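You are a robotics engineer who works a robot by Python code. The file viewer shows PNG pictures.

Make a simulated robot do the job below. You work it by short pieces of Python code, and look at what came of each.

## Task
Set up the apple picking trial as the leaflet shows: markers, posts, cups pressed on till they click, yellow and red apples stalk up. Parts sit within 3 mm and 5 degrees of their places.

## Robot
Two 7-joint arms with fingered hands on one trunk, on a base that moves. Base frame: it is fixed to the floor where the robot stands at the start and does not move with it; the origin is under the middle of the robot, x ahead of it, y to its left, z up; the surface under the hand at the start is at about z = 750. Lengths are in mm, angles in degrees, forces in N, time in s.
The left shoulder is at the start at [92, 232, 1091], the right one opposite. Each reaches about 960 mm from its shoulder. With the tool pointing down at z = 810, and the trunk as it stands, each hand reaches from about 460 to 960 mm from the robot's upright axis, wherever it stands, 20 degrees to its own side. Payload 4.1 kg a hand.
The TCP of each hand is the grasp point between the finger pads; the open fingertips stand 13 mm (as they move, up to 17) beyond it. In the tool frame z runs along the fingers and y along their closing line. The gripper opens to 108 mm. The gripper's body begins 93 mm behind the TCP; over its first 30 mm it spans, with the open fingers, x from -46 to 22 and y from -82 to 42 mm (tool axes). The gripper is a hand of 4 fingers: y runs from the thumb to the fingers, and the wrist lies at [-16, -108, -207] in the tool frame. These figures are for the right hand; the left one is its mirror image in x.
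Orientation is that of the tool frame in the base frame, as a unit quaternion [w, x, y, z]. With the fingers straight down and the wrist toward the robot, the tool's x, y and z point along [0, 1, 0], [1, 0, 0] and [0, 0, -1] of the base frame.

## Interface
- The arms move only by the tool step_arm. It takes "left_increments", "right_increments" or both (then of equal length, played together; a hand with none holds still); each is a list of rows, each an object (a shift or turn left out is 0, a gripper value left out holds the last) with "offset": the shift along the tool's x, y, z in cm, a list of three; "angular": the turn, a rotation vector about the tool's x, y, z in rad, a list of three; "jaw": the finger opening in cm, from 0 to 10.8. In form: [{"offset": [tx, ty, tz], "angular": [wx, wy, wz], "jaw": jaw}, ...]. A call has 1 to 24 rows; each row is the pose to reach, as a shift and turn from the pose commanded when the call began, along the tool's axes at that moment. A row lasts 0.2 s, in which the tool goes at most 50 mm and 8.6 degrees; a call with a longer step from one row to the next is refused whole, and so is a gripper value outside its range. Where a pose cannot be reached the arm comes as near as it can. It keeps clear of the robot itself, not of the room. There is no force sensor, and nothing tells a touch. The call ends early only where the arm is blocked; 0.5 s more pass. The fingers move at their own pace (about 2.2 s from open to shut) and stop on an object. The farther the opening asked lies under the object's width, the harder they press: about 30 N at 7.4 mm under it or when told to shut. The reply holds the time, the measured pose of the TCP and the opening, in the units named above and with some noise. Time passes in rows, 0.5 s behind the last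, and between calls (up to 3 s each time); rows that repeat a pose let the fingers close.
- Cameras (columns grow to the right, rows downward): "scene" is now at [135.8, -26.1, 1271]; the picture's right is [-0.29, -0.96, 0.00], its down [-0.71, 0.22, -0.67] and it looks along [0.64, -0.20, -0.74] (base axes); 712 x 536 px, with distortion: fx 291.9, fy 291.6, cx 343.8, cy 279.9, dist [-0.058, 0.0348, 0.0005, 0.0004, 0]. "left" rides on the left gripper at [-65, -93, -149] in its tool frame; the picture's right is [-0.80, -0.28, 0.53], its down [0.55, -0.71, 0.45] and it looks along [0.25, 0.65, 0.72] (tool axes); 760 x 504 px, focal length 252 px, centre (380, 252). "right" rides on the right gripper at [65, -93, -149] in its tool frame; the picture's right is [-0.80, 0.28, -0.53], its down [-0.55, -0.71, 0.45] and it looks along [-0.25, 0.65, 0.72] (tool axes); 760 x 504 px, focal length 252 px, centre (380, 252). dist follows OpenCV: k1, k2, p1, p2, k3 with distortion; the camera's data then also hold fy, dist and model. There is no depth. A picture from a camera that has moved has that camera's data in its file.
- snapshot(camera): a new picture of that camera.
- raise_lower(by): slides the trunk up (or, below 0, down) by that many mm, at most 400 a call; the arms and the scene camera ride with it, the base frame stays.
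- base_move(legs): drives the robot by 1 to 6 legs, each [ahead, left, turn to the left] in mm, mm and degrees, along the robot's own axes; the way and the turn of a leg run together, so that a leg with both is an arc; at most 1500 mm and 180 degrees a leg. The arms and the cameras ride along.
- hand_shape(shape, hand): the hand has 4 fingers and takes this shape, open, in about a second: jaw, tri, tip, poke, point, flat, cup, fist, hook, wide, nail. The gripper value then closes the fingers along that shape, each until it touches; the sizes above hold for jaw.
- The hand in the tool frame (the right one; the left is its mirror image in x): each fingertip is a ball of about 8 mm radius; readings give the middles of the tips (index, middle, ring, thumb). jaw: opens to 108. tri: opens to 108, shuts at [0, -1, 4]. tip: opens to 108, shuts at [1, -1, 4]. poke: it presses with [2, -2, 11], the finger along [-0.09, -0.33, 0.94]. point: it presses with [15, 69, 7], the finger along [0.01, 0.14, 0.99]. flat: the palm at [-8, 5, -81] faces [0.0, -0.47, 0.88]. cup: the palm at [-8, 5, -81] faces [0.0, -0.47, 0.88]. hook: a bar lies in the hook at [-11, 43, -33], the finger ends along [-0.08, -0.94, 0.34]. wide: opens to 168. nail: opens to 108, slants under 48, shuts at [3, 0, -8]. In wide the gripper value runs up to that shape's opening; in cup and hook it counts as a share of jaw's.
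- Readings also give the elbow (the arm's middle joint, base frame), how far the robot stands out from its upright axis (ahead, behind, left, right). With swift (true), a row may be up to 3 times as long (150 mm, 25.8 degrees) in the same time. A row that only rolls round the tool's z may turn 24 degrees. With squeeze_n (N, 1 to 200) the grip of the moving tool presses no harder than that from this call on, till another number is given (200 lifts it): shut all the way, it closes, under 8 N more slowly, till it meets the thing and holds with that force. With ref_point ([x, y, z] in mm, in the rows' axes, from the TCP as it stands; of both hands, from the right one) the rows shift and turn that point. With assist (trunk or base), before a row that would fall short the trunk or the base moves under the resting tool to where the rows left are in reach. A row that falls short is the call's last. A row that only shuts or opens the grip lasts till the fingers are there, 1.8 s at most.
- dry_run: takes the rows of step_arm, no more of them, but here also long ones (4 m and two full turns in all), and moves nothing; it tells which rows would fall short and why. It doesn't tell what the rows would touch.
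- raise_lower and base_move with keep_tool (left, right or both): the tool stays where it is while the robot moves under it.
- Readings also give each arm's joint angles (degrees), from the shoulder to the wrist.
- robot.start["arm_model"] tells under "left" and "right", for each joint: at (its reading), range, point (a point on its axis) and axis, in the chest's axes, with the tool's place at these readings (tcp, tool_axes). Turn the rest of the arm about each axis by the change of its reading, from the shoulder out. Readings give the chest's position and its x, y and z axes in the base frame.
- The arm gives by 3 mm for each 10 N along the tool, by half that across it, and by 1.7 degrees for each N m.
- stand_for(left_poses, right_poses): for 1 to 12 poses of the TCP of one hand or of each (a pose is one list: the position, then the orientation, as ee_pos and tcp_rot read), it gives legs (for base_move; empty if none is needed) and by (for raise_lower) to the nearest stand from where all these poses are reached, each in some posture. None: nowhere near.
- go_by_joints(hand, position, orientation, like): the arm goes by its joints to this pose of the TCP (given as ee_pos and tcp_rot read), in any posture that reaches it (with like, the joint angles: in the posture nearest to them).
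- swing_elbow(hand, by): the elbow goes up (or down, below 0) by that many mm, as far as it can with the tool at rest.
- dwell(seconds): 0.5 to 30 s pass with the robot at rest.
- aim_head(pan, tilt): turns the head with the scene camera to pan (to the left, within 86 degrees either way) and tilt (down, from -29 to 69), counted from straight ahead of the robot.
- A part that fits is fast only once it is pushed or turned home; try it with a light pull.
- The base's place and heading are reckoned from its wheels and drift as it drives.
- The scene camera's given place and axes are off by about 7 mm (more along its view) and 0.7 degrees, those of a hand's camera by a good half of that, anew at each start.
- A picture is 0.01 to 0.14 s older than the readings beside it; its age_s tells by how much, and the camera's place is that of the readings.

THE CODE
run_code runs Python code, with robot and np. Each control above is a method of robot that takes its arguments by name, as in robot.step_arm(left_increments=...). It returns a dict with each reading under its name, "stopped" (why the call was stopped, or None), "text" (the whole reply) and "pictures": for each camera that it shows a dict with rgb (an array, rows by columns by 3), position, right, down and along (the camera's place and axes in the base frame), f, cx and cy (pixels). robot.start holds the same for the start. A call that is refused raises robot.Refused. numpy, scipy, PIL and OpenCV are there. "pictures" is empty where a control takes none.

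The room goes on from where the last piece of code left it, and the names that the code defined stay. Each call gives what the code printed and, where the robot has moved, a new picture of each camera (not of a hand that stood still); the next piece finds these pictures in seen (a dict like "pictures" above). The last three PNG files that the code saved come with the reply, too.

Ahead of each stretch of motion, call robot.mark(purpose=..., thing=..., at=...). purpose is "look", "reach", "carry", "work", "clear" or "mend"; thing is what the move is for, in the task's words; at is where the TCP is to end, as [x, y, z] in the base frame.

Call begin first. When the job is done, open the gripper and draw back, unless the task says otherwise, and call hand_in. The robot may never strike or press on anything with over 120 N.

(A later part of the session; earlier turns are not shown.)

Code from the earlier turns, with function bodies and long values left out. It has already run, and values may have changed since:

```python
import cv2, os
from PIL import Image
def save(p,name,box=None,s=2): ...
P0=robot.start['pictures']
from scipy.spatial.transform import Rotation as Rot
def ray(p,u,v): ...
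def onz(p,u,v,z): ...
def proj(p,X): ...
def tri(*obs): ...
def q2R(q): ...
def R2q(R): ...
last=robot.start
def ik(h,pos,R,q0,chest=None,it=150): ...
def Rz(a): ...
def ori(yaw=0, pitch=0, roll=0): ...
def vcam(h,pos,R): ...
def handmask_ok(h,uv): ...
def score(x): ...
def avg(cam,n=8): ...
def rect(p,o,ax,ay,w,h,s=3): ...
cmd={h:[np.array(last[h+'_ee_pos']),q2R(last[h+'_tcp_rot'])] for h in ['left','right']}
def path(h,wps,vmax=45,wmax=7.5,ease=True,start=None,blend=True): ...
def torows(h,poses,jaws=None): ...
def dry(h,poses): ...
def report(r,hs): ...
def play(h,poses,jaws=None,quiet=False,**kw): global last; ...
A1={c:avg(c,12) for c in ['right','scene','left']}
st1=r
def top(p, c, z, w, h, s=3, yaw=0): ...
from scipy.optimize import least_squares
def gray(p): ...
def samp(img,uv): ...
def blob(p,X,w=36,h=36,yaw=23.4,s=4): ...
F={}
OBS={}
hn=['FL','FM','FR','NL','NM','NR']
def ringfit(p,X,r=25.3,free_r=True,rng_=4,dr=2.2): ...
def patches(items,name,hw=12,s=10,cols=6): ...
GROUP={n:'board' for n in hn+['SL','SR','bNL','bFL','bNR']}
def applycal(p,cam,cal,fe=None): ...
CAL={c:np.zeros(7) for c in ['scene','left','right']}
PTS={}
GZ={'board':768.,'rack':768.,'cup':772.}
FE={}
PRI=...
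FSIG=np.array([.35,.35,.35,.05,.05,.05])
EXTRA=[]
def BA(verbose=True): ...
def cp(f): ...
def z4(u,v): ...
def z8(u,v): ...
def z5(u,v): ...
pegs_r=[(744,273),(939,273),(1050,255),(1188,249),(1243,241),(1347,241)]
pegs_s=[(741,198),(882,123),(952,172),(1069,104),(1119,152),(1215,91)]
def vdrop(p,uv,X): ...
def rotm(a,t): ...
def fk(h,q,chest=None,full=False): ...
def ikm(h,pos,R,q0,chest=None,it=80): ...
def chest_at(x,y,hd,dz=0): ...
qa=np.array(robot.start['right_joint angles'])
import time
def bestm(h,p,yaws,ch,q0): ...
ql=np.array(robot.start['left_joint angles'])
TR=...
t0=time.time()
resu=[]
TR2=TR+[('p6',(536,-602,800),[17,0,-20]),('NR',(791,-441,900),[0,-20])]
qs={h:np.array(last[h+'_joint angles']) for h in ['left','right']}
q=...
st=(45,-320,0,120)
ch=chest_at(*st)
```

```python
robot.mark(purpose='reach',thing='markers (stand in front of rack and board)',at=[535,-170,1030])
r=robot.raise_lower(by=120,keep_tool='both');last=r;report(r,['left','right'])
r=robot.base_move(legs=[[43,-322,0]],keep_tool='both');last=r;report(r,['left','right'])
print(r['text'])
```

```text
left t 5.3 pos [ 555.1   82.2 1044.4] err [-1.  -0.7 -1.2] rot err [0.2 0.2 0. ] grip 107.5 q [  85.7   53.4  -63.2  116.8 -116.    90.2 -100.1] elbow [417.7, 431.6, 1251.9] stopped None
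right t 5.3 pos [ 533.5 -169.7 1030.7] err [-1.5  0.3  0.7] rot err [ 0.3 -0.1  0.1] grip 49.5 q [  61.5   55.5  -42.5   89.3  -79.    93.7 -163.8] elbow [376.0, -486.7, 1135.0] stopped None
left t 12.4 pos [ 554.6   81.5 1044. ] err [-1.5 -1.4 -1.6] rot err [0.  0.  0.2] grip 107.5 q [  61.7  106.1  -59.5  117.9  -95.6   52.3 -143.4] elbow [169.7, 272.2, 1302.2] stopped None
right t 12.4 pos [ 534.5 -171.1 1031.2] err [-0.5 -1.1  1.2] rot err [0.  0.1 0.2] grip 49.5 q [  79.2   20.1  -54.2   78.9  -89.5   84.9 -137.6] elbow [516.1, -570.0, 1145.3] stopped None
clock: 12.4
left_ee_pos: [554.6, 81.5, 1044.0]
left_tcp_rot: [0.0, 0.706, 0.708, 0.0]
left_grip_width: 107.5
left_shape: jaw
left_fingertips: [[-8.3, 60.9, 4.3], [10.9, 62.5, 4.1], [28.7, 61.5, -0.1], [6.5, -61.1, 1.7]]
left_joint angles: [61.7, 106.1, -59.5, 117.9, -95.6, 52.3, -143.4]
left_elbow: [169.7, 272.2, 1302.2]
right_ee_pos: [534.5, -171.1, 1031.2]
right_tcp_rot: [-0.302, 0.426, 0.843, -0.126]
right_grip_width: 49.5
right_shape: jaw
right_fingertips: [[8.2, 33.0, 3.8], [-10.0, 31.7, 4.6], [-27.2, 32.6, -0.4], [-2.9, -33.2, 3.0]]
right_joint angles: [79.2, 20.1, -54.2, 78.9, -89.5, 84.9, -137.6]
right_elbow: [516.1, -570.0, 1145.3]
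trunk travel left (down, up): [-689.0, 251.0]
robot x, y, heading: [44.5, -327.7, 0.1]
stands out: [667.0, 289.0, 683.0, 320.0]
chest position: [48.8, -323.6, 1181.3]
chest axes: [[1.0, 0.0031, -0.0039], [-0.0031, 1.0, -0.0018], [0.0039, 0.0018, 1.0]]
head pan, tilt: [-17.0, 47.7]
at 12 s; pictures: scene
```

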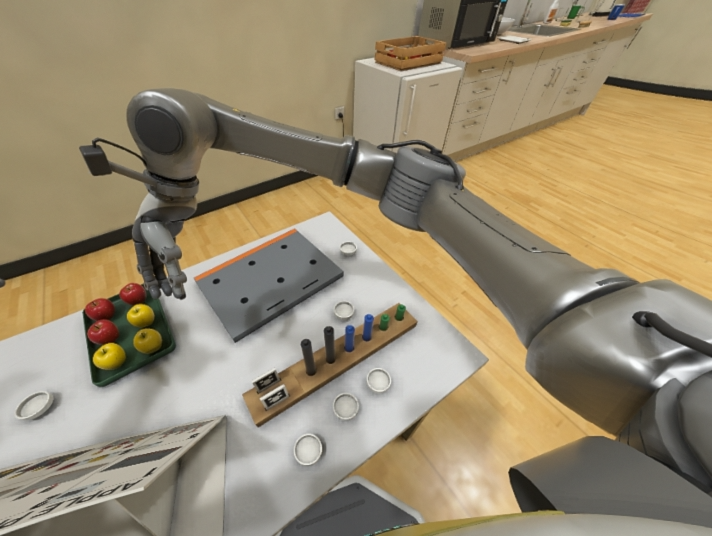

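```python
OLD={'s0','r0','l0','s1','r1','l1'}
DRIFT=np.zeros(3)
def drift(p,d):
    q=dict(p);R=Rz(d[2]);c=np.array([45,-325,0.])
    q['position']=R@(np.array(p['position'])-c)+c+[d[0],d[1],0]
    for k in ['right','down','along']:q[k]=R@np.array(p[k])
    return q
def BA(verbose=True):
    names=sorted({n for f,n in OBS});frs=sorted({f for f,n in OBS});cams=list(CAL);gs=list(GZ)
    for n in names:
        if n not in PTS:
            ob=[(cp(f),*OBS[(f,m)][0]) for f,m in OBS if m==n]
            PTS[n]=onz(*ob[0],GZ[GROUP[n]]) if n in GROUP else tri(*ob)[0]
    x0=np.concatenate([CAL[c] for c in cams]+[FE.get(f,np.zeros(6)) for f in frs]+[PTS[n] for n in names]+[[GZ[g] for g in gs],DRIFT])
    byf={f:[n for g,n in OBS if g==f] for f in frs}
    def un(x):
        i=7*len(cams);cal={c:x[7*k:7*k+7] for k,c in enumerate(cams)}
        fe={f:x[i+6*k:i+6*k+6] for k,f in enumerate(frs)};i+=6*len(frs)
        pts={n:x[i+3*k:i+3*k+3] for k,n in enumerate(names)};i+=3*len(names)
        return cal,fe,pts,dict(zip(gs,x[i:-3])),x[-3:]
    memo={}
    def camq(f,cal,fe,dr):
        c,p=F[f];key=(f,cal[c].tobytes(),fe[f].tobytes(),dr.tobytes() if f in OLD else 0)
        if key not in memo:
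            if len(memo)>3000:memo.clear()
            memo[key]=applycal(drift(p,dr) if f in OLD else p,c,cal[c],fe[f])
        return memo[key]
    UV={f:np.array([OBS[(f,n)][0] for n in byf[f]]) for f in frs};SG={f:np.array([OBS[(f,n)][1] for n in byf[f]])[:,None] for f in frs}
    def res(x,det=False):
        cal,fe,pts,gz,dr=un(x);r=[];dd={}
        for f in frs:
            e_=proj(camq(f,cal,fe,dr),[pts[n] for n in byf[f]])-UV[f]
            r.append((e_/SG[f]).ravel());r.append(fe[f]/FSIG)
            if det: dd.update({(f,n):a for n,a in zip(byf[f],e_)})
        for c in cams:r.append(cal[c]/PRI[c])
        r.append([(pts[n][2]-gz[GROUP[n]])/.15 for n in names if n in GROUP])
        r.append([(gz[g]-GZ[g])/100 for g in gs]);r.append(dr/[10,10,1.])
        for fn in EXTRA:r.append(fn(cal,fe,pts,gz))
        return dd if det else np.concatenate(r)
    o=least_squares(res,x0,loss='soft_l1',f_scale=2.5,x_scale='jac',max_nfev=25)
    cal,fe,pts,gz,dr=un(o.x);sd=un(np.sqrt(np.diag(np.linalg.inv(o.jac.T@o.jac))))
    CAL.update({k:v.copy() for k,v in cal.items()});FE.update({k:v.copy() for k,v in fe.items()});PTS.update({k:v.copy() for k,v in pts.items()});GZ.update(gz);DRIFT[:]=dr
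    print('cost',round(2*o.cost,1),'n',len(o.fun)-len(x0),'drift',np.round(dr,2).tolist())
    for c in cams:print(c,np.round(cal[c],2).tolist(),'sd',np.round(sd[0][c],2).tolist())
    print({g:(round(float(gz[g]),1),round(float(sd[3][g]),1)) for g in gs})
    if verbose:
        for n in names:print(n,pts[n],sd[2][n])
    print('outliers',{k:v.round(1).tolist() for k,v in res(o.x,True).items() if np.linalg.norm(v)>2.5*OBS[k][1]})
def cp(f):
    c,p=F[f];return applycal(drift(p,DRIFT) if f in OLD else p,c,CAL[c],FE.get(f))
def addframe(f,cam,names=None,n=8,show=None,p=None):
    if f not in F or p is not None: F[f]=(cam,p if p is not None else avg(cam,n))
    gray(F[f][1]);q=cp(f);H,W=q['rgb'].shape[:2];got=[]
    for nme in (names if names is not None else hn+['SL','SR']+['c%d'%i for i in range(6)]):
        X=PTS[nme]
        if (X-q['position'])@q['along']<30: continue
        uv=proj(q,X)[0]
        if not(12<uv[0]<W-12 and 12<uv[1]<H-12):continue
        if nme in hn:
            u,a,Y=blob(q,X);sz=2*np.sqrt(a/np.pi);ok=18.3<sz<20.9;sg=0.2
        elif nme in('SL','SR'):
            u,a,Y=blob(q,X,w=70,h=20);sz=a/52;ok=4.3<sz<(7.2 if cam=='scene' else 5.7);sg=0.25
        else:
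            u,sz,sc,Y=ringfit(q,X,rng_=5);ok=sc>13 and 24<sz<26;sg=0.35
        ok=ok and np.linalg.norm(Y-X)<9
        print(f,nme,u,round(sz,1),(Y-X)[:2],'ok' if ok else 'NO')
        if ok:OBS[(f,nme)]=(u,sg);got.append((f,nme,u))
    return got
g=addframe('s2','scene')+addframe('r2','right')+addframe('l2','left')
patches(g,'l.png',hw=16,s=5,cols=9)
```

```text
s2 FL [215.8 280.9] 19.3 [-1.5  0.2] ok
s2 FM [251.4 262.7] 19.3 [-1.3  0.6] ok
s2 FR [283.5 246.4] 18.5 [-1.3  1.3] ok
s2 NL [243.9 300. ] 19.4 [-1.3  0.5] ok
s2 NM [280.1 279.7] 19.7 [-1.1  0.7] ok
s2 NR [312.7 261.6] 19.1 [-1.1  0.9] ok
s2 SL [275.7 304.4] 6.3 [-0.5 -0.9] ok
s2 SR [310.  283.8] 6.4 [-0.8  1.3] ok
s2 c0 [ 32.1 403.7] 25.0 [-2.3 -2.1] ok
s2 c1 [347.8 246.4] 25.6 [0.2 1.2] NO
s2 c2 [343.5 308.4] 25.0 [0.4 0.3] NO
s2 c3 [378.3 378.9] 24.9 [ 1.  -0.1] ok
s2 c4 [345.2 405.2] 25.1 [ 0.7 -0.3] ok
s2 c5 [307.4 448.1] 25.1 [ 0.7 -1.5] ok
r2 FL [510.2 230.4] 20.4 [-2.4  1.2] ok
r2 FM [551.1 280.9] 18.8 [-39.7  -3.9] NO
r2 FR [622.3 328.9] 21.7 [-33.5 -18.5] NO
r2 NL [513.  290.7] 23.7 [ 29. -18.] NO
r2 NM [556.2 329.2] 27.6 [ 9.2 -0.1] NO
r2 NR [610.4 379.4] 29.9 [-9.   3.5] NO
r2 SL [506.8 349.3] 3.3 [  3.8 -12.6] NO
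r2 SR [564.9 392.5] 4.7 [ 0.9 -4.1] ok
r2 c0 [309.1 140.9] 24.9 [-2.9 -5.3] ok
r2 c1 [692.  445.9] 24.2 [-0.4 -2.5] NO
r2 c2 [534.  472.1] 25.3 [ 1. -5.] ok
r2 c5 [313.2 467.7] 24.8 [ 1.3 -6. ] ok
l2 FL [528. 174.] 19.5 [ 3.6 -4. ] ok
l2 FM [563.9 128.8] 19.4 [ 4.1 -4.1] ok
l2 FR [599.5  84.2] 19.4 [ 4.5 -4.1] ok
l2 NL [608.3 175. ] 20.0 [ 3.6 -4.5] ok
l2 NM [656.9 119.1] 24.8 [  1.1 -11.2] NO
l2 NR [696.1  73.4] 27.9 [-8.4  2.9] NO
l2 SL [691.9 151.9] 5.7 [  5.3 -10.7] NO
l2 SR [726.1 107.2] 8.1 [-5.2 16.4] NO
l2 c0 [413.6 385.1] 25.7 [ 0.9 -4.4] ok
at 12 s; pictures: l.png
```

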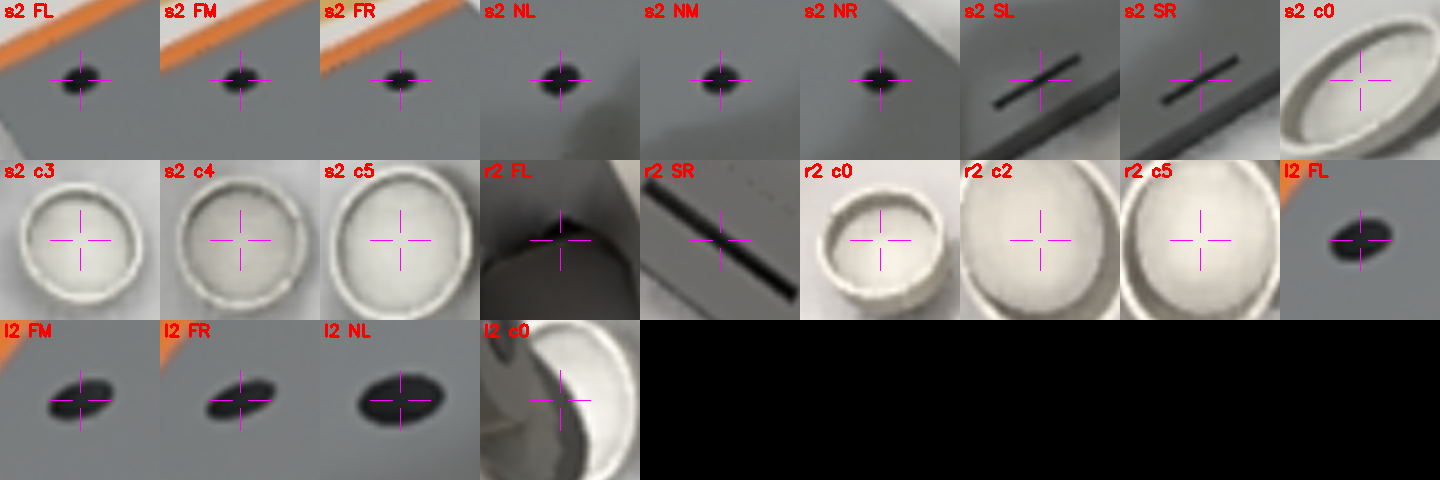

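```python
OBS.pop(('r2','FL'));OBS.pop(('l2','c0'))
BA(False)
s0,r0,r1=cp('s0'),cp('r0'),cp('r1')
def markers():
    s0,r0,r1=cp('s0'),cp('r0'),cp('r1')
    a=tri((r0,*z4(246,151)),(s0,*z8(266,562)),(r1,*z5(354,212)))[0];b=tri((r0,*z4(474,155)),(s0,*z8(418,478)),(r1,*z5(483,356)))[0]
    c=tri((r0,*z4(151,353)),(s0,*z8(382,666)),(r1,*z5(252,329)))[0];d=tri((r0,*z4(406,344)),(s0,*z8(534,581)),(r1,*z5(380,477)))[0]
    return (a+b)/2,(c+d)/2
mF,mN=markers();v=PTS['rkNR']-PTS['rkNL'];yawR=np.degrees(np.arctan2(v[0],-v[1]));v=PTS['FR']-PTS['FL'];yawB=np.degrees(np.arctan2(v[0],-v[1]))
print(mF,mN,yawR,yawB)
# the commanded pose after the base step is about the measured one
cmd['right'][0]=np.array([534.8,-170.8,1030.8]);cmd['left'][0]=np.array([555.,82,1044.5])
pre=np.r_[mF[:2],885]
ps=path('right',[(pre,ori(yawR))])
print(dry('right',ps+path('right',[(np.r_[mF[:2],808],None),(np.r_[mF[:2],860],None),(np.r_[PTS['SR'][:2],850],ori(yawB))],start=ps[-1]))['text'])
```

```text
cost 50.3 n 136 drift [1.98, -6.83, 0.24]
scene [-2.48, -0.61, 11.16, -0.64, 0.18, 0.18, 0.16] sd [1.96, 1.94, 2.27, 0.14, 0.11, 0.1, 0.27]
left [-0.58, -2.0, -2.93, 0.26, -0.1, 0.01, 0.0] sd [2.23, 1.56, 2.07, 0.14, 0.17, 0.13, 0.15]
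right [-3.6, 0.72, 6.59, -0.38, -0.39, 0.39, -0.01] sd [1.24, 2.05, 1.59, 0.12, 0.16, 0.12, 0.14]
{'board': (775.5, 2.4), 'rack': (774.5, 2.4), 'cup': (773.9, 2.3)}
outliers {}
[ 458.2 -269.6  828.9] [ 420.  -281.3  830.3] 16.95558011951864 22.75955408396546
every row is in reach
right fingertips at the last pose, as now bent (base frame): [[736.0, -395.0, 847.0], [742.0, -412.0, 847.0], [750.0, -427.0, 851.0], [679.0, -431.0, 848.0]]
at 12 s; pictures: scene
```

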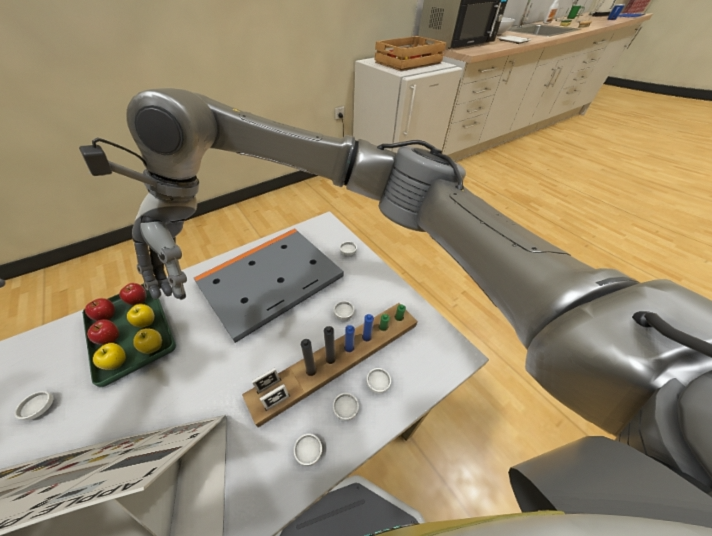

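```python
robot.mark(purpose='reach',thing='first marker',at=[float(mF[0]),float(mF[1]),815.])
r=robot.hand_shape(shape='tri',hand='right');last=r
print(r['right_fingertips'])
r=play('right',ps,2.6)
print(r['right_fingertips'])
g=addframe('r3','right')+addframe('s3','scene')
patches(g,'l.png',hw=16,s=5,cols=9)
```

```text
[[9.4, 61.1, 3.8], [-9.7, 61.3, 3.8], [-26.5, -7.5, -55.4], [-6.8, -60.8, 2.6]]
right t 15.9 pos [ 461.9 -270.3  884.7] err [ 3.7 -0.7 -0.3] rot err [0.3 0.  0.5] grip 24.3 q [  74.7   26.9  -74.4  126.7 -139.2   95.7  -87.6] elbow [508.4, -619.7, 1118.7] stopped None
[[8.1, 20.5, 5.0], [-10.0, 20.2, 4.3], [-26.9, -7.8, -60.1], [-1.1, -20.6, 3.2]]
r3 FL [402.6 166.6] 18.5 [-1.9  0.2] ok
r3 FM [456.2 207.8] 29.5 [  1. -30.] NO
r3 FR [484.8 226.2] 29.2 [-3.6 -3.7] NO
r3 NL [410.1 217.3] 25.2 [-3.9 -8.5] NO
r3 NM [449.  233.3] 29.3 [ 6.9 22. ] NO
r3 NR [500.6 277.4] 25.8 [ -7.7 -10.3] NO
r3 SL [423.6 253.8] 9.8 [-4.6 12. ] NO
r3 SR [508.9 309.4] 2.7 [ 20.9 -72.1] NO
r3 c1 [537.1 302.3] 24.2 [0.  3.8] NO
r3 c2 [489.3 363.8] 24.7 [-1.6  0.5] ok
s3 FL [217.1 280.7] 30.4 [ 0.7 -2.9] NO
s3 FM [247.  255.6] 22.3 [35.5 10.4] NO
s3 FR [279.7 239.4] 18.6 [37.4  6.3] NO
s3 NL [251.5 308.9] 24.9 [-34.3 -15.5] NO
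s3 NM [286.3 286.8] 28.7 [-29.8 -11.8] NO
s3 NR [319.8 268.9] 23.2 [-33.9 -13.1] NO
s3 SL [279.6 300.2] 7.2 [ 11.4 -12.4] NO
s3 SR [310.1 284.1] 6.2 [-0.6  0.5] ok
s3 c0 [ 32.3 404.1] 24.8 [-0.7  0.7] ok
s3 c1 [342.1 242. ] 10.1 [26.5  9.4] NO
s3 c2 [343.5 308.8] 24.9 [-0.4 -0.1] ok
s3 c3 [378.2 379. ] 24.6 [-0.2 -0. ] ok
s3 c4 [345.1 405.2] 24.8 [-0.2  0.3] ok
s3 c5 [307.1 448.7] 24.6 [-1.2  0.8] ok
at 16 s; pictures: scene, right, l.png
```

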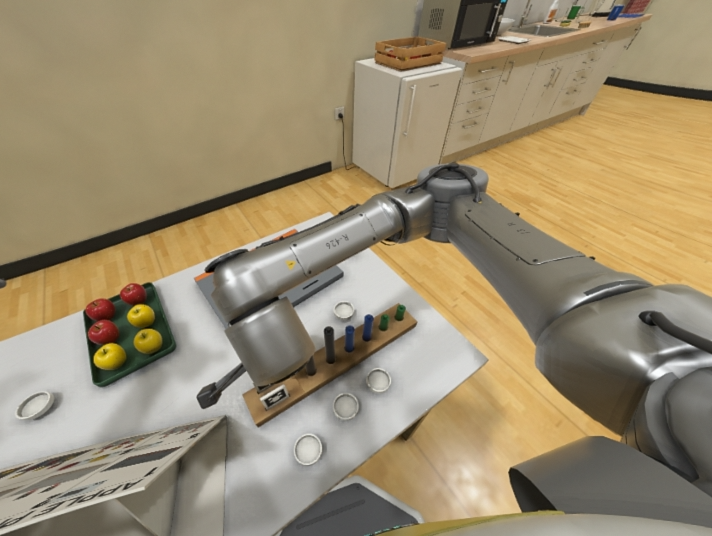

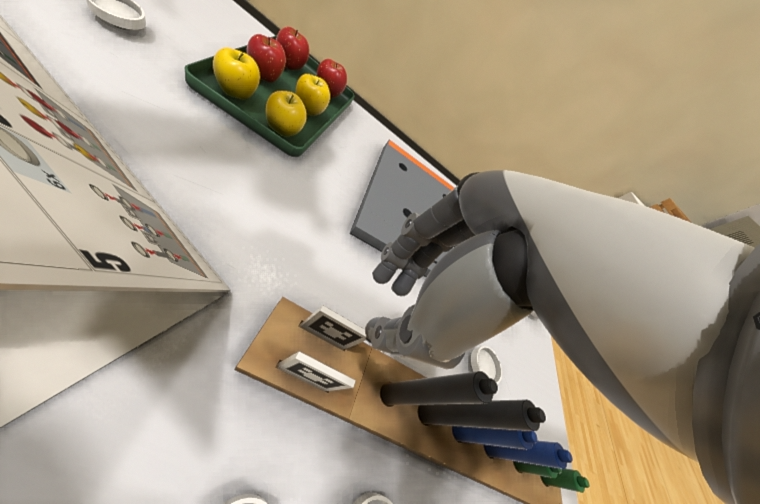

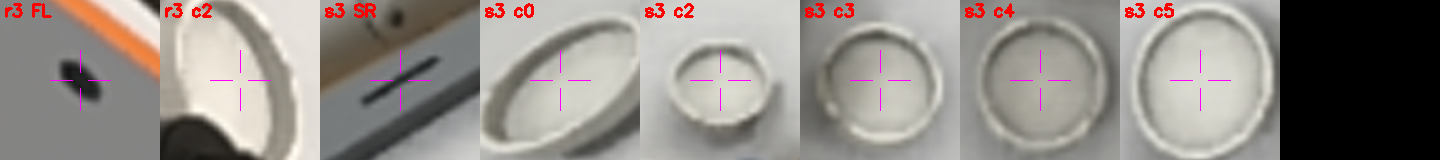

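```python
LOG=[]
def mount(r,h):
    p=r['pictures'][h];R=q2R(r[h+'_tcp_rot']);C=np.c_[p['right'],p['down'],p['along']]
    return R.T@(np.array(p['position'])-r[h+'_ee_pos']),R.T@C
for rr in [robot.start,st1,last]:
    a,b=mount(rr,'right');print(a,np.round(b.T,3).tolist(),rr['pictures']['right']['position'])
print(F['r3'][1]['position'],seen['right']['position'])
q=cp('r3')
save(q,'r.png',(225,285,405,425),8)
it=[('r3',n,proj(q,PTS[n])[0]) for n in ['rkFL','rkNL','bNL','bFL']]+[('s2',n,proj(cp('s2'),PTS[n])[0]) for n in ['rkFL','rkNL','rkNR','rkFR','bNL','bFL','bNR']]
patches(it,'l.png');print([(a,b,c.round(1).tolist()) for a,b,c in it])
save(q,'s.png',(370,360,610,504),6)
```

```text
[  63.6  -91.9 -147.7] [[-0.798, 0.282, -0.533], [-0.549, -0.705, 0.448], [-0.25, 0.65, 0.718]] [ 470.3 -282.1 1229. ]
Traceback (most recent call last):
  File "code26", line 7, in <module>
    a,b=mount(rr,'right');print(a,np.round(b.T,3).tolist(),rr['pictures']['right']['position'])
        ~~~~~^^^^^^^^^^^^
  File "code26", line 4, in mount
    p=r['pictures'][h];R=q2R(r[h+'_tcp_rot']);C=np.c_[p['right'],p['down'],p['along']]
      ~~~~~~~~~~~~~^^^
KeyError: 'right'
at 16 s; pictures: none, as the robot has not moved
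```

```python
def mount(r,h,p):
    R=q2R(r[h+'_tcp_rot']);C=np.c_[p['right'],p['down'],p['along']]
    return R.T@(np.array(p['position'])-r[h+'_ee_pos']),R.T@C
for rr,p in [(robot.start,P0['right']),(st1,A1['right']),(last,F['r3'][1])]:
    a,b=mount(rr,'right',p);print(a,np.round(b.T,3).tolist(),p['position'])
print(F['r3'][1]['position'],seen['right']['position'])
q=cp('r3')
save(q,'r.png',(225,285,405,425),8)
it=[('r3',n,proj(q,PTS[n])[0]) for n in ['rkFL','rkNL','bNL','bFL']]+[('s2',n,proj(cp('s2'),PTS[n])[0]) for n in ['rkFL','rkNL','rkNR','rkFR','bNL','bFL','bNR']]
patches(it,'l.png');print([(a,b,c.round(1).tolist()) for a,b,c in it])
save(q,'s.png',(370,360,610,504),6)
```

```text
[  63.6  -91.9 -147.7] [[-0.798, 0.282, -0.533], [-0.549, -0.705, 0.448], [-0.25, 0.65, 0.718]] [ 470.3 -282.1 1229. ]
[  64.   -92.7 -150.7] [[-0.799, 0.282, -0.531], [-0.546, -0.709, 0.446], [-0.251, 0.647, 0.72]] [ 537.7 -182.5 1218.4]
[  63.9  -95.2 -150. ] [[-0.798, 0.283, -0.532], [-0.55, -0.704, 0.449], [-0.248, 0.651, 0.718]] [ 352.1 -238.6 1035. ]
[ 352.1 -238.6 1035. ] [ 352.1 -238.6 1035. ]
[('r3', 'rkFL', [283.3, 295.5]), ('r3', 'rkNL', [238.7, 364.6]), ('r3', 'bNL', [356.4, 225.3]), ('r3', 'bFL', [389.6, 139.1]), ('s2', 'rkFL', [241.7, 393.9]), ('s2', 'rkNL', [255.3, 423.7]), ('s2', 'rkNR', [417.3, 320.9]), ('s2', 'rkFR', [399.0, 302.0]), ('s2', 'bNL', [232.4, 338.0]), ('s2', 'bFL', [193.5, 277.3]), ('s2', 'bNR', [342.8, 270.9])]
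at 16 s; pictures: r.png, l.png, s.png
```

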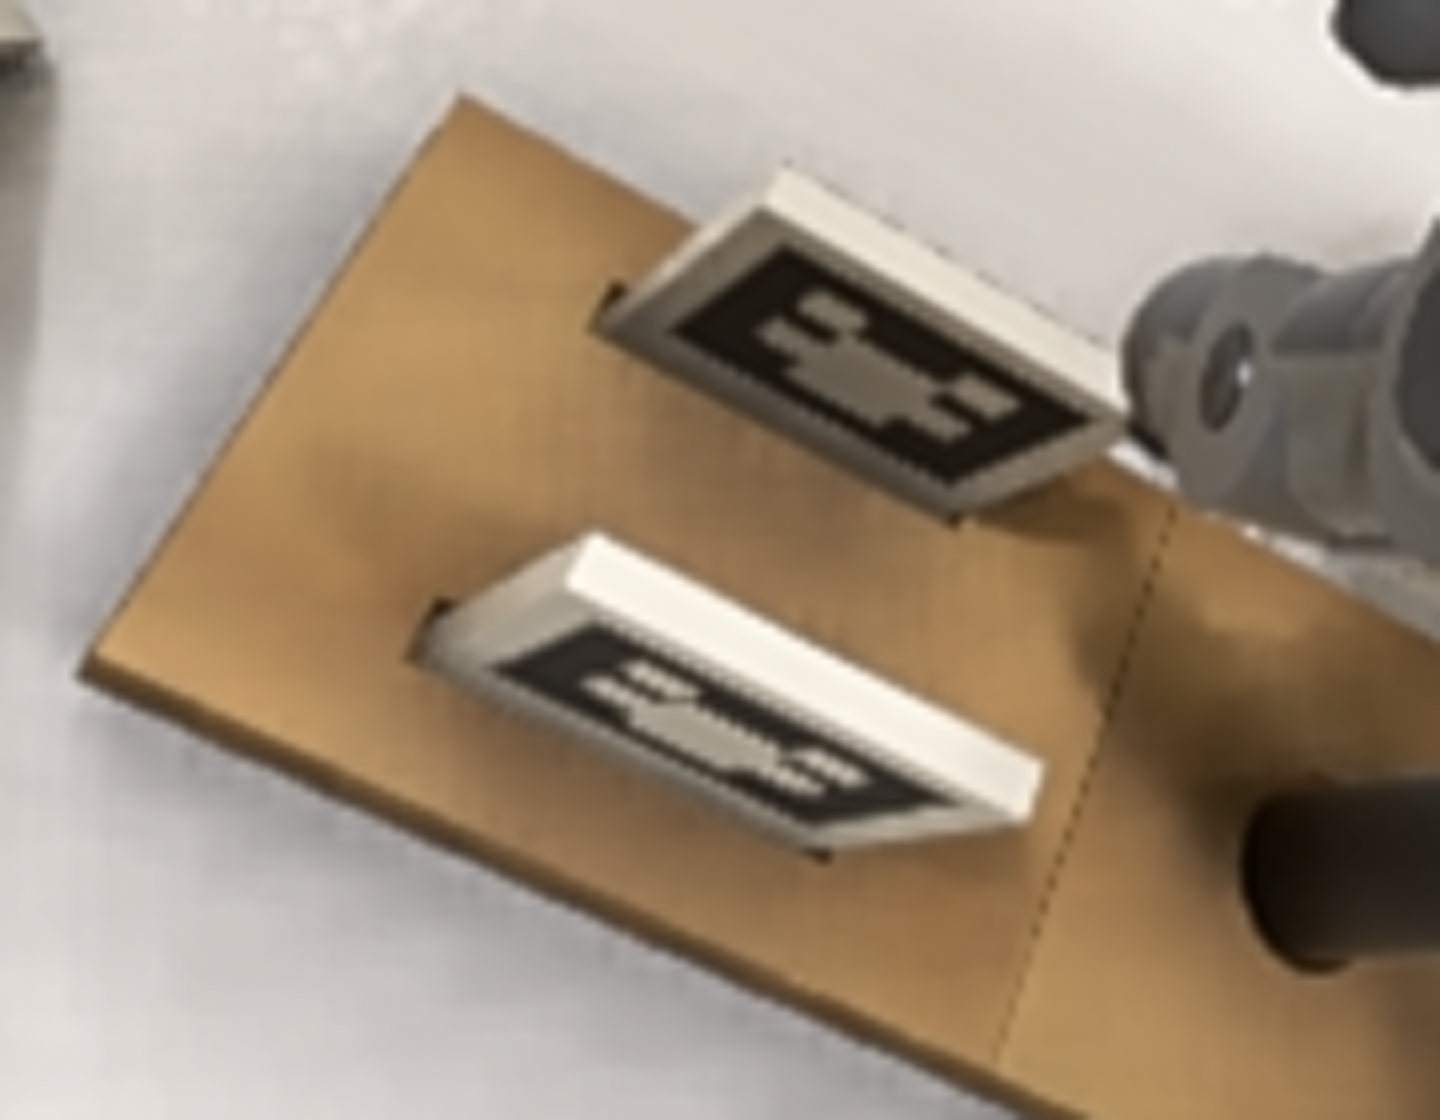

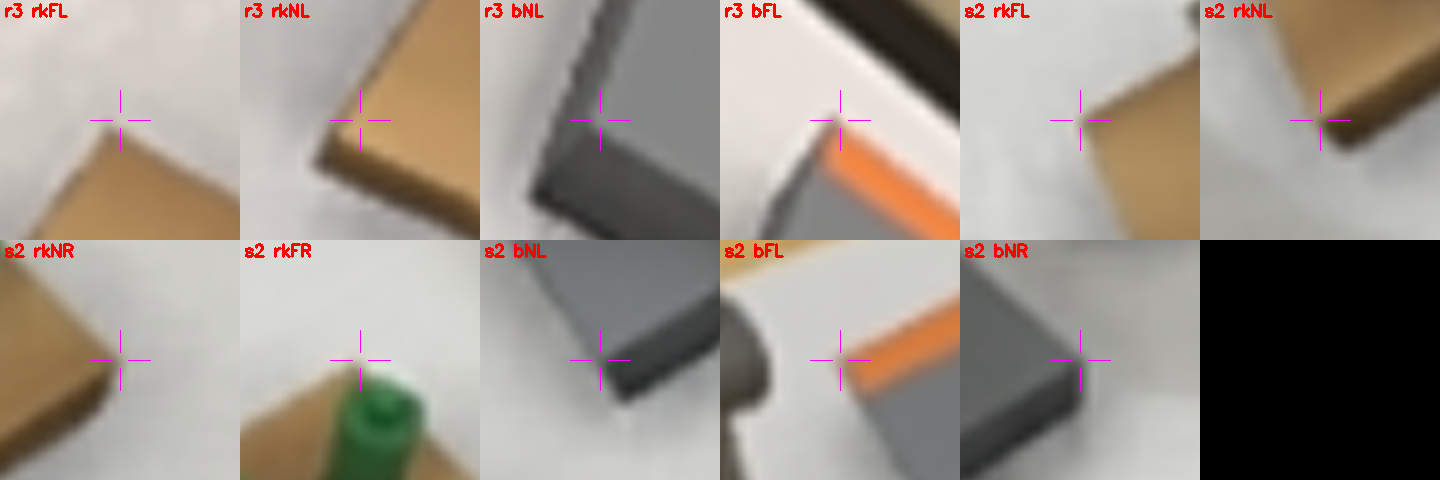

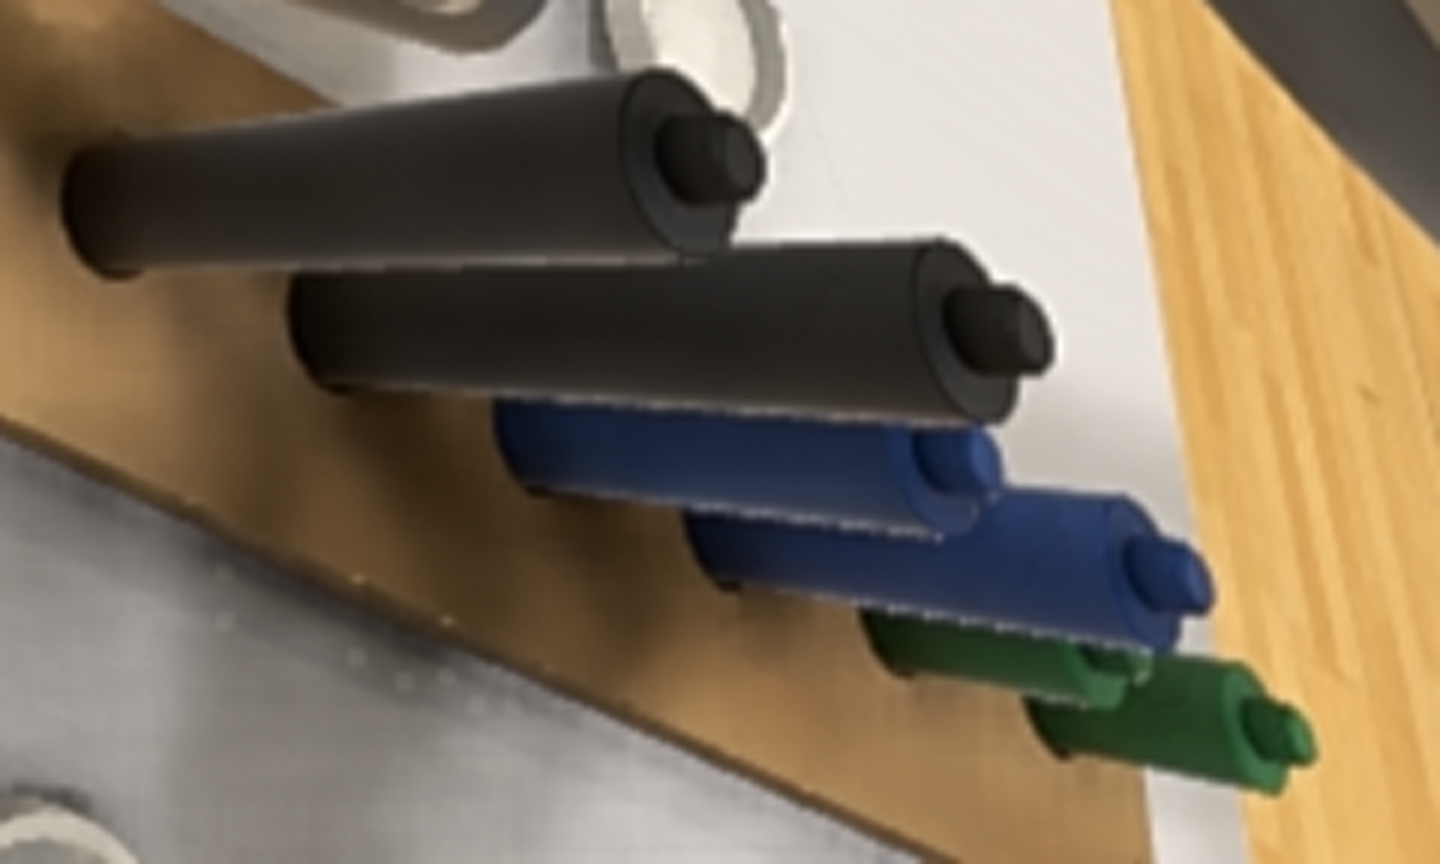

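```python
def zz(box,s): return lambda u,v:np.array([box[0]+(u+.5)/s-.5,box[1]+(v+.5)/s-.5])
a8=zz((225,285),8);a6=zz((370,360),6)
man={('r3','rkFL'):(282.4,296),('r3','rkNL'):(236.2,365.9),('r3','bNL'):(355.4,225.5),('r3','bFL'):(388.9,138.9),('s2','rkFL'):(241.9,394),('s2','rkNL'):(255.2,423.9),('s2','rkNR'):(417.2,320.9),('s2','bNL'):(232.4,338.2),('s2','bFL'):(193.3,277.4),('s2','bNR'):(342.8,270.9)}
for i,(a,b,c) in enumerate(zip(pegs_r,pegs_s,[(742,162),(1033,333),(982,466),(1195,582),None,(1302,737)])):
    man[('r0','p%d'%(i+1))]=z4(*a);man[('s0','p%d'%(i+1))]=z8(*b)
    if c: man[('r3','p%d'%(i+1))]=a6(*c)
for n,(a,b,c,d) in dict(mFL=((246,151),(266,562),(354,212),(775,187)),mFR=((474,155),(418,478),(483,356),None),mNL=((151,353),(382,666),(252,329),(581,558)),mNR=((406,344),(534,581),(380,477),(1037,792))).items():
    man[('r0',n)]=z4(*a);man[('s0',n)]=z8(*b);man[('r1',n)]=z5(*c)
    if d: man[('r3',n)]=a8(*d)
for k,v in man.items(): OBS[k]=(np.array(v),0.5)
BA()
MB={'right':np.array([[-0.7984,0.2824,-0.5318],[-0.5485,-0.7058,0.4480],[-0.2495,0.6496,0.7185]]).T}
MB['left']=np.array([[-0.7984,-0.2824,0.5318],[0.5485,-0.7058,0.4480],[0.2495,0.6496,0.7185]]).T
for h in MB:
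    U,_,Vt=np.linalg.svd(MB[h]);MB[h]=U@Vt
MP={'right':np.array([65,-93,-149.]),'left':np.array([-65,-93,-149.])}
def toolpose(p,h):
    C=np.c_[p['right'],p['down'],p['along']];U,_,Vt=np.linalg.svd(C);R=U@Vt@MB[h].T
    return np.array(p['position'])-R@MP[h],R
tp,tR=toolpose(F['r3'][1],'right');print(tp,tp-cmd['right'][0],np.round(np.degrees(Rot.from_matrix(tR@cmd['right'][1].T).as_rotvec()),2).tolist())
q=cp('r3')
for a,b in [((567,583),(596,533)),((1028,820),(1046,765))]: print('thick',np.linalg.norm(onz(q,*a8(*a),PTS['mNL'][2])-onz(q,*a8(*b),PTS['mNL'][2])))
for a in [(586,326),(612,281),(957,527),(404,657),(436,598),(829,864)]: print('slot corner',onz(q,*a8(*a),GZ['rack']))
```

```text
cost 91.3 n 206 drift [1.24, -6.82, 0.23]
scene [-1.09, -0.21, 12.98, -0.76, 0.16, 0.12, 0.11] sd [1.72, 1.49, 2.06, 0.1, 0.09, 0.08, 0.25]
left [0.94, -1.22, -1.52, 0.18, -0.01, 0.0, -0.01] sd [2.15, 1.4, 1.84, 0.13, 0.16, 0.12, 0.15]
right [-3.37, 2.06, 8.78, -0.45, -0.49, 0.34, -0.14] sd [0.93, 1.89, 1.16, 0.1, 0.1, 0.1, 0.15]
{'board': (773.0, 1.5), 'rack': (773.5, 1.5), 'cup': (772.2, 1.4)}
FL [ 791.4 -168.2  773. ] [1.2 1.9 1.5]
FM [ 833.9 -269.5  773. ] [1.3 2.  1.5]
FR [ 876.4 -370.7  773. ] [1.3 2.  1.5]
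NL [ 701.7 -238.5  773. ] [1.1 1.8 1.5]
NM [ 744.2 -339.8  773. ] [1.1 1.9 1.5]
NR [ 786.8 -441.2  773. ] [1.2 1.9 1.5]
SL [ 663.2 -314.9  773. ] [1.  1.8 1.5]
SR [ 705.7 -415.8  773. ] [1.1 1.8 1.5]
bFL [ 823.7 -107.2  773. ] [1.5 2.  1.5]
bNL [ 594.7 -202.7  773. ] [1.1 1.8 1.5]
bNR [ 725.6 -514.4  773. ] [1.3 2.  1.5]
c0 [558.2 192.4 772.2] [1.3 2.1 1.4]
c1 [ 819.5 -558.2  772.2] [2.1 2.5 1.4]
c2 [ 601.8 -477.9  772.2] [1.  1.8 1.4]
c3 [ 404.2 -495.3  772.2] [1.  1.7 1.4]
c4 [ 372.6 -411.7  772.2] [1.  1.7 1.4]
c5 [ 318.5 -321.7  772.2] [0.9 1.6 1.4]
mFL [ 449.5 -246.7  828.6] [0.9 1.7 1.5]
mFR [ 464.2 -295.   826.7] [1.  1.7 1.9]
mNL [ 411.5 -258.2  829.9] [0.9 1.6 1.5]
mNR [ 426.1 -306.3  828.7] [0.9 1.6 1.5]
p1 [ 464.  -362.3  902. ] [1.  1.7 1.4]
p2 [ 478.  -408.7  903. ] [1.  1.7 1.4]
p3 [ 492.4 -457.   862.3] [1.  1.8 1.5]
p4 [ 508.  -505.2  861.8] [1.1 2.  1.6]
p5 [ 521.5 -550.9  822.7] [1.2 2.5 2.6]
p6 [ 535.8 -597.8  823.7] [1.2 2.3 1.8]
rkFL [ 454.9 -213.7  773.5] [1.  1.7 1.5]
rkFR [ 578.6 -620.6  773.5] [1.4 2.3 1.5]
rkNL [ 388.5 -234.1  773.5] [0.9 1.6 1.5]
rkNR [ 512.3 -639.8  773.5] [1.2 2.  1.5]
outliers {}
[ 460.4 -271.7  885.8] [ 2.2 -2.   0.8] [0.36, -0.01, 0.56]
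thick 4.768209485521407
thick 5.016215473133494
slot corner [ 446.2 -245.2  773.5]
slot corner [ 452.3 -243.5  773.5]
slot corner [ 462.  -296.9  773.5]
slot corner [ 407.9 -257.2  773.5]
slot corner [ 414.1 -255.2  773.5]
slot corner [ 423.7 -309.3  773.5]
at 16 s; pictures: none, as the robot has not moved
```

```python
def view(q,name,box,s,polys=(),pts=()):
    im=cv2.resize(q['rgb'][box[1]:box[3],box[0]:box[2]],None,fx=s,fy=s,interpolation=cv2.INTER_CUBIC)
    f=lambda X:np.round(((proj(q,X)-box[:2]+.5)*s-.5)*16).astype(np.int32)
    for pl in polys:
        col=(255,0,255)
        if isinstance(pl,tuple):pl,col=pl
        cv2.polylines(im,[f(pl)],False,col,1,cv2.LINE_AA,4)
    for X in pts: cv2.circle(im,tuple(int(a) for a in f(X)[0]),32,(0,255,255),-1,cv2.LINE_AA,4)
    if name: Image.fromarray(im).save(name)
    return im
def circ(c,r,n=(0,0,1),k=48):
    n=np.array(n,float);n/=np.linalg.norm(n);a=np.cross(n,[0.3,1,0.1]);a/=np.linalg.norm(a);b=np.cross(n,a);t=np.linspace(0,2*np.pi,k+1)
    return np.array(c)+r*(np.outer(np.cos(t),a)+np.outer(np.sin(t),b))
def tipcircs(q,tp,tR,tips):
    return [circ(tp+tR@np.array(t),8,tp+tR@np.array(t)-q['position']) for t in tips]
q=cp('r3');q0=applycal(F['r3'][1],'right',np.zeros(7))
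view(q,'r.png',(340,235,460,365),8,tipcircs(q,tp,tR,last['right_fingertips']))
view(q0,'l.png',(340,235,460,365),8,tipcircs(q0,tp,tR,last['right_fingertips']))
```

```text
at 16 s; pictures: r.png, l.png
```

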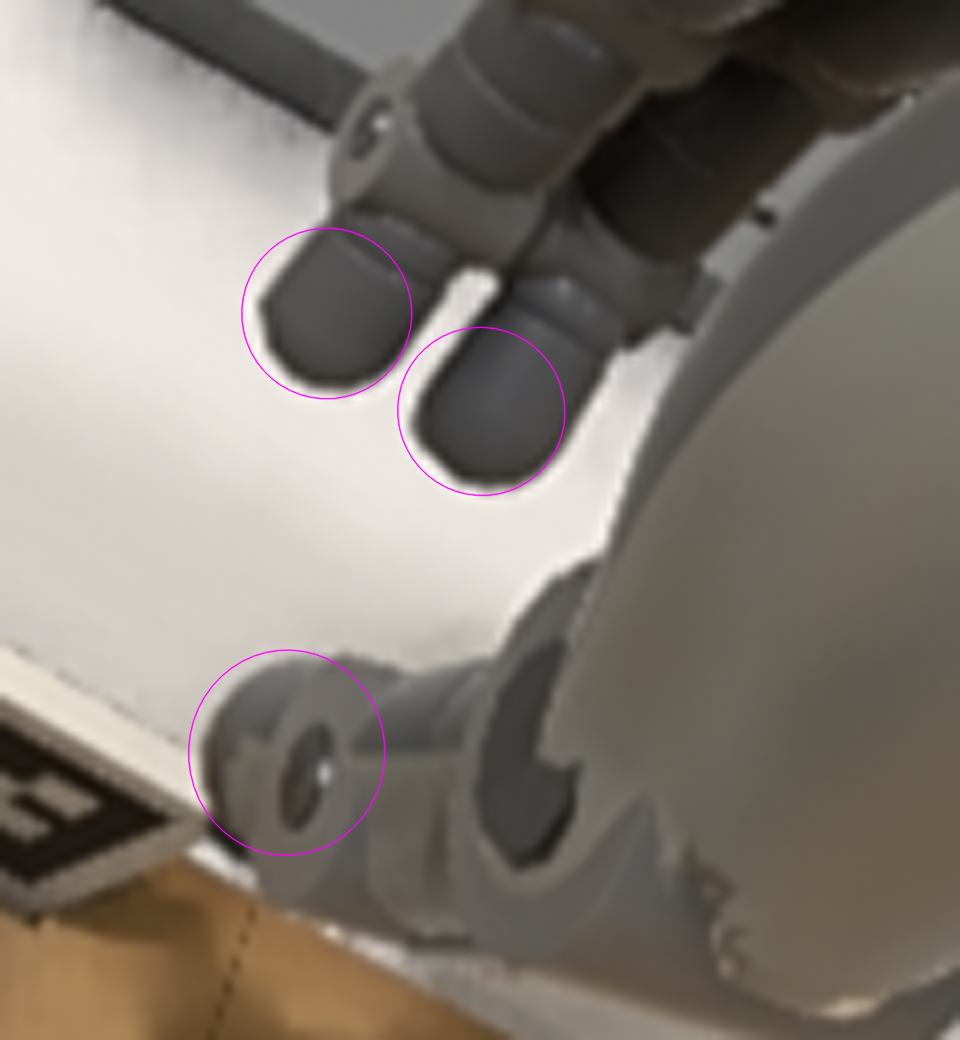

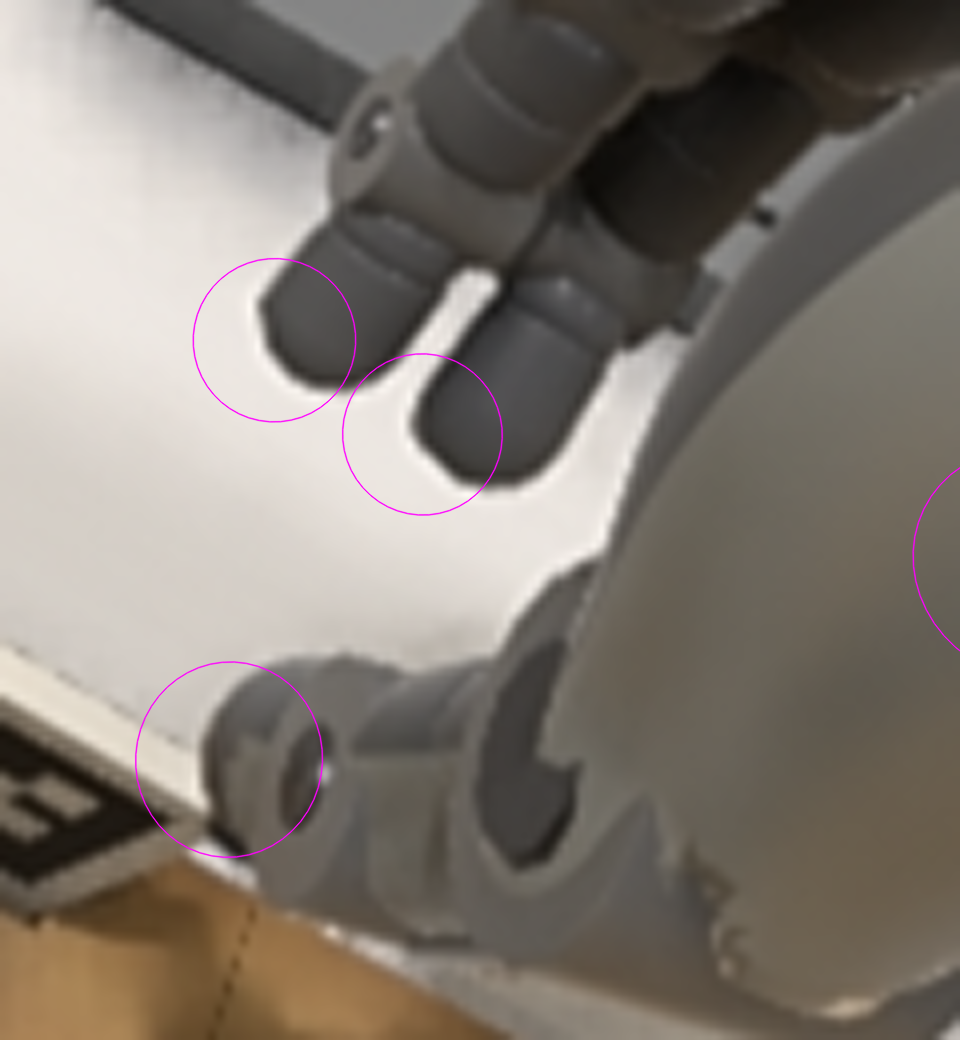

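```python
def sync(h,gain=1.0,p=None):
    p=p or robot.snapshot(camera=h)['pictures'][h]
    tp,tR=toolpose(p,h);dp=tp-cmd[h][0];dr=Rot.from_matrix(tR@cmd[h][1].T).as_rotvec()
    print(h,'tool',tp,'d',dp,'drot',np.round(np.degrees(dr),2).tolist())
    cmd[h]=[cmd[h][0]+gain*dp,Rot.from_rotvec(gain*dr).as_matrix()@cmd[h][1]]
    return tp,tR
def hold(h,n=1): return [(cmd[h][0].copy(),cmd[h][1].copy())]*n
sync('right',1.0)
mF=(PTS['mFL']+PTS['mFR'])/2;mN=(PTS['mNL']+PTS['mNR'])/2
g=np.r_[mF[:2],817.]
ps=path('right',[(np.r_[mF[:2],860],ori(yawR),20),(g,None,18)])
r=play('right',ps,1.7)
F['r4']=('right',avg('right',6));tp,tR=sync('right',0.5,F['r4'][1])
save(F['r4'][1],'r.png',(250,230,470,400),6)
```

```text
right tool [ 460.4 -271.7  885.8] d [ 2.2 -2.   0.8] drot [0.36, -0.01, 0.56]
right t 17.3 pos [ 456.4 -271.2  818. ] err [-0.5 -0.4  1. ] rot err [-0.3  0.1 -0.4] grip 15.6 q [  69.3   24.7  -81.   123.2 -147.5   93.   -86.2] elbow [496.4, -619.2, 1075.3] stopped None
right tool [ 456.1 -272.1  817.1] d [-0.8 -1.3  0.1] drot [-0.28, 0.3, -0.38]
at 17 s; pictures: scene, right, r.png
```

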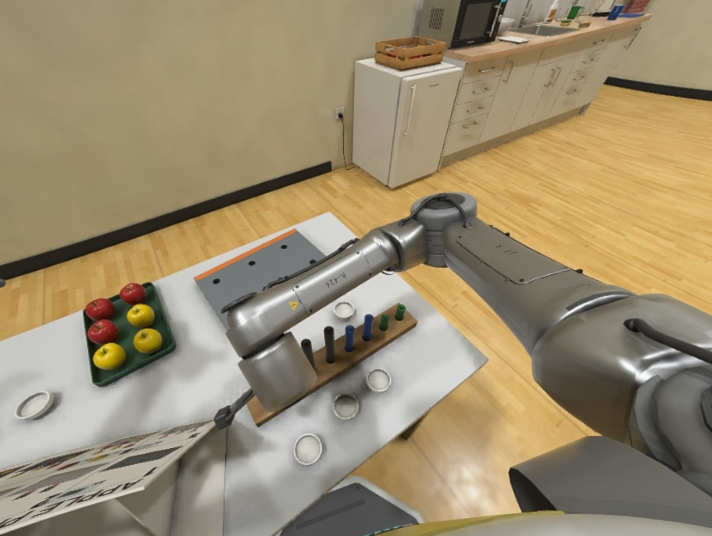

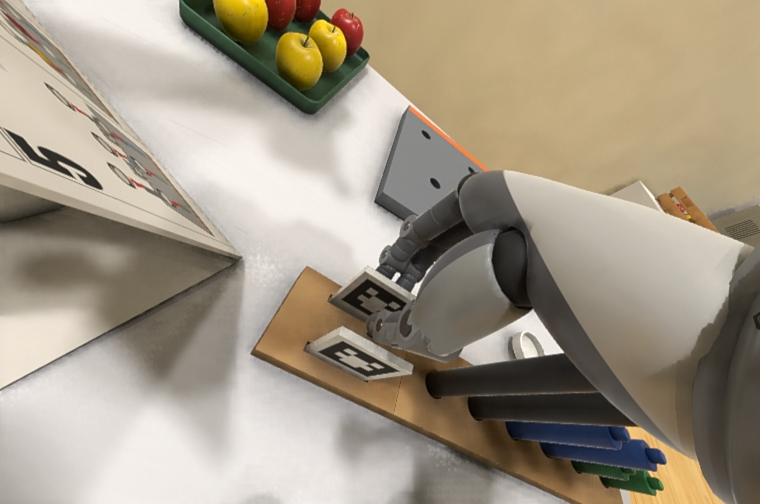

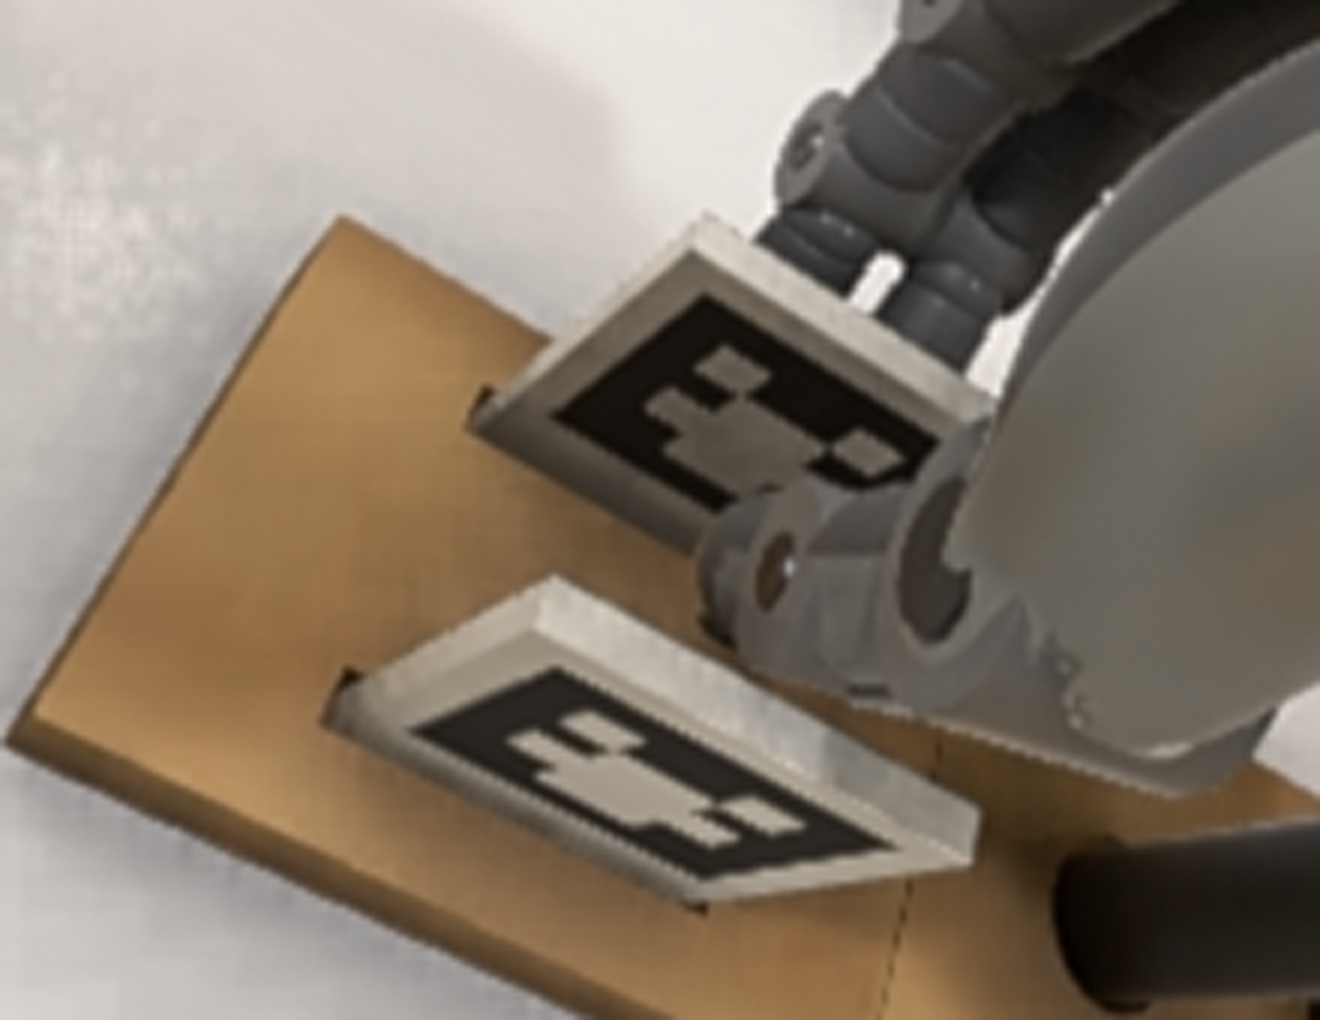

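```python
r=play('right',hold('right'),0.0,squeeze_n=15);print(r['right_fingertips'])
F['r5']=('right',avg('right',6))
robot.mark(purpose='carry',thing='first marker',at=[float(PTS['SR'][0]),float(PTS['SR'][1]),817.])
ps=path('right',[(cmd['right'][0]+[0,0,24],None,9),(cmd['right'][0]+[0,0,45],None,20)])
r=play('right',ps)
F['r6']=('right',avg('right',6));tp,tR=sync('right',0.3,F['r6'][1]);print(r['right_fingertips'])
a=[cv2.resize(F[k][1]['rgb'][240:390,280:430],None,fx=5,fy=5,interpolation=cv2.INTER_CUBIC) for k in ['r5','r6']]
Image.fromarray(np.hstack(a)).save('r.png')
```

```text
right t 18.4 pos [ 456.4 -271.4  818.2] err [-0.1  0.1  1.1] rot err [-0.2 -0.  -0.3] grip 0.0 q [  69.3   24.7  -81.   123.3 -147.5   93.   -86.2] elbow [498.2, -618.9, 1078.6] stopped None
[[10.0, 8.7, 4.0], [-9.0, 8.8, 3.4], [-26.4, -8.1, -60.1], [0.6, -6.7, 3.9]]
right t 19.9 pos [ 455.3 -270.2  860.9] err [-1.2  1.3 -1.2] rot err [-0.2 -0.  -0.3] grip 0.0 q [  73.1   25.4  -77.1  125.7 -141.9   95.9  -86. ] elbow [504.5, -614.9, 1101.1] stopped None
right tool [ 455.5 -271.1  861.5] d [-1.   0.4 -0.5] drot [-0.18, 0.11, -0.3]
[[9.0, 9.4, 3.9], [-8.9, 7.0, 4.2], [-27.0, -4.7, -71.3], [1.1, -7.1, 3.5]]
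at 20 s; pictures: scene, right, r.png
```

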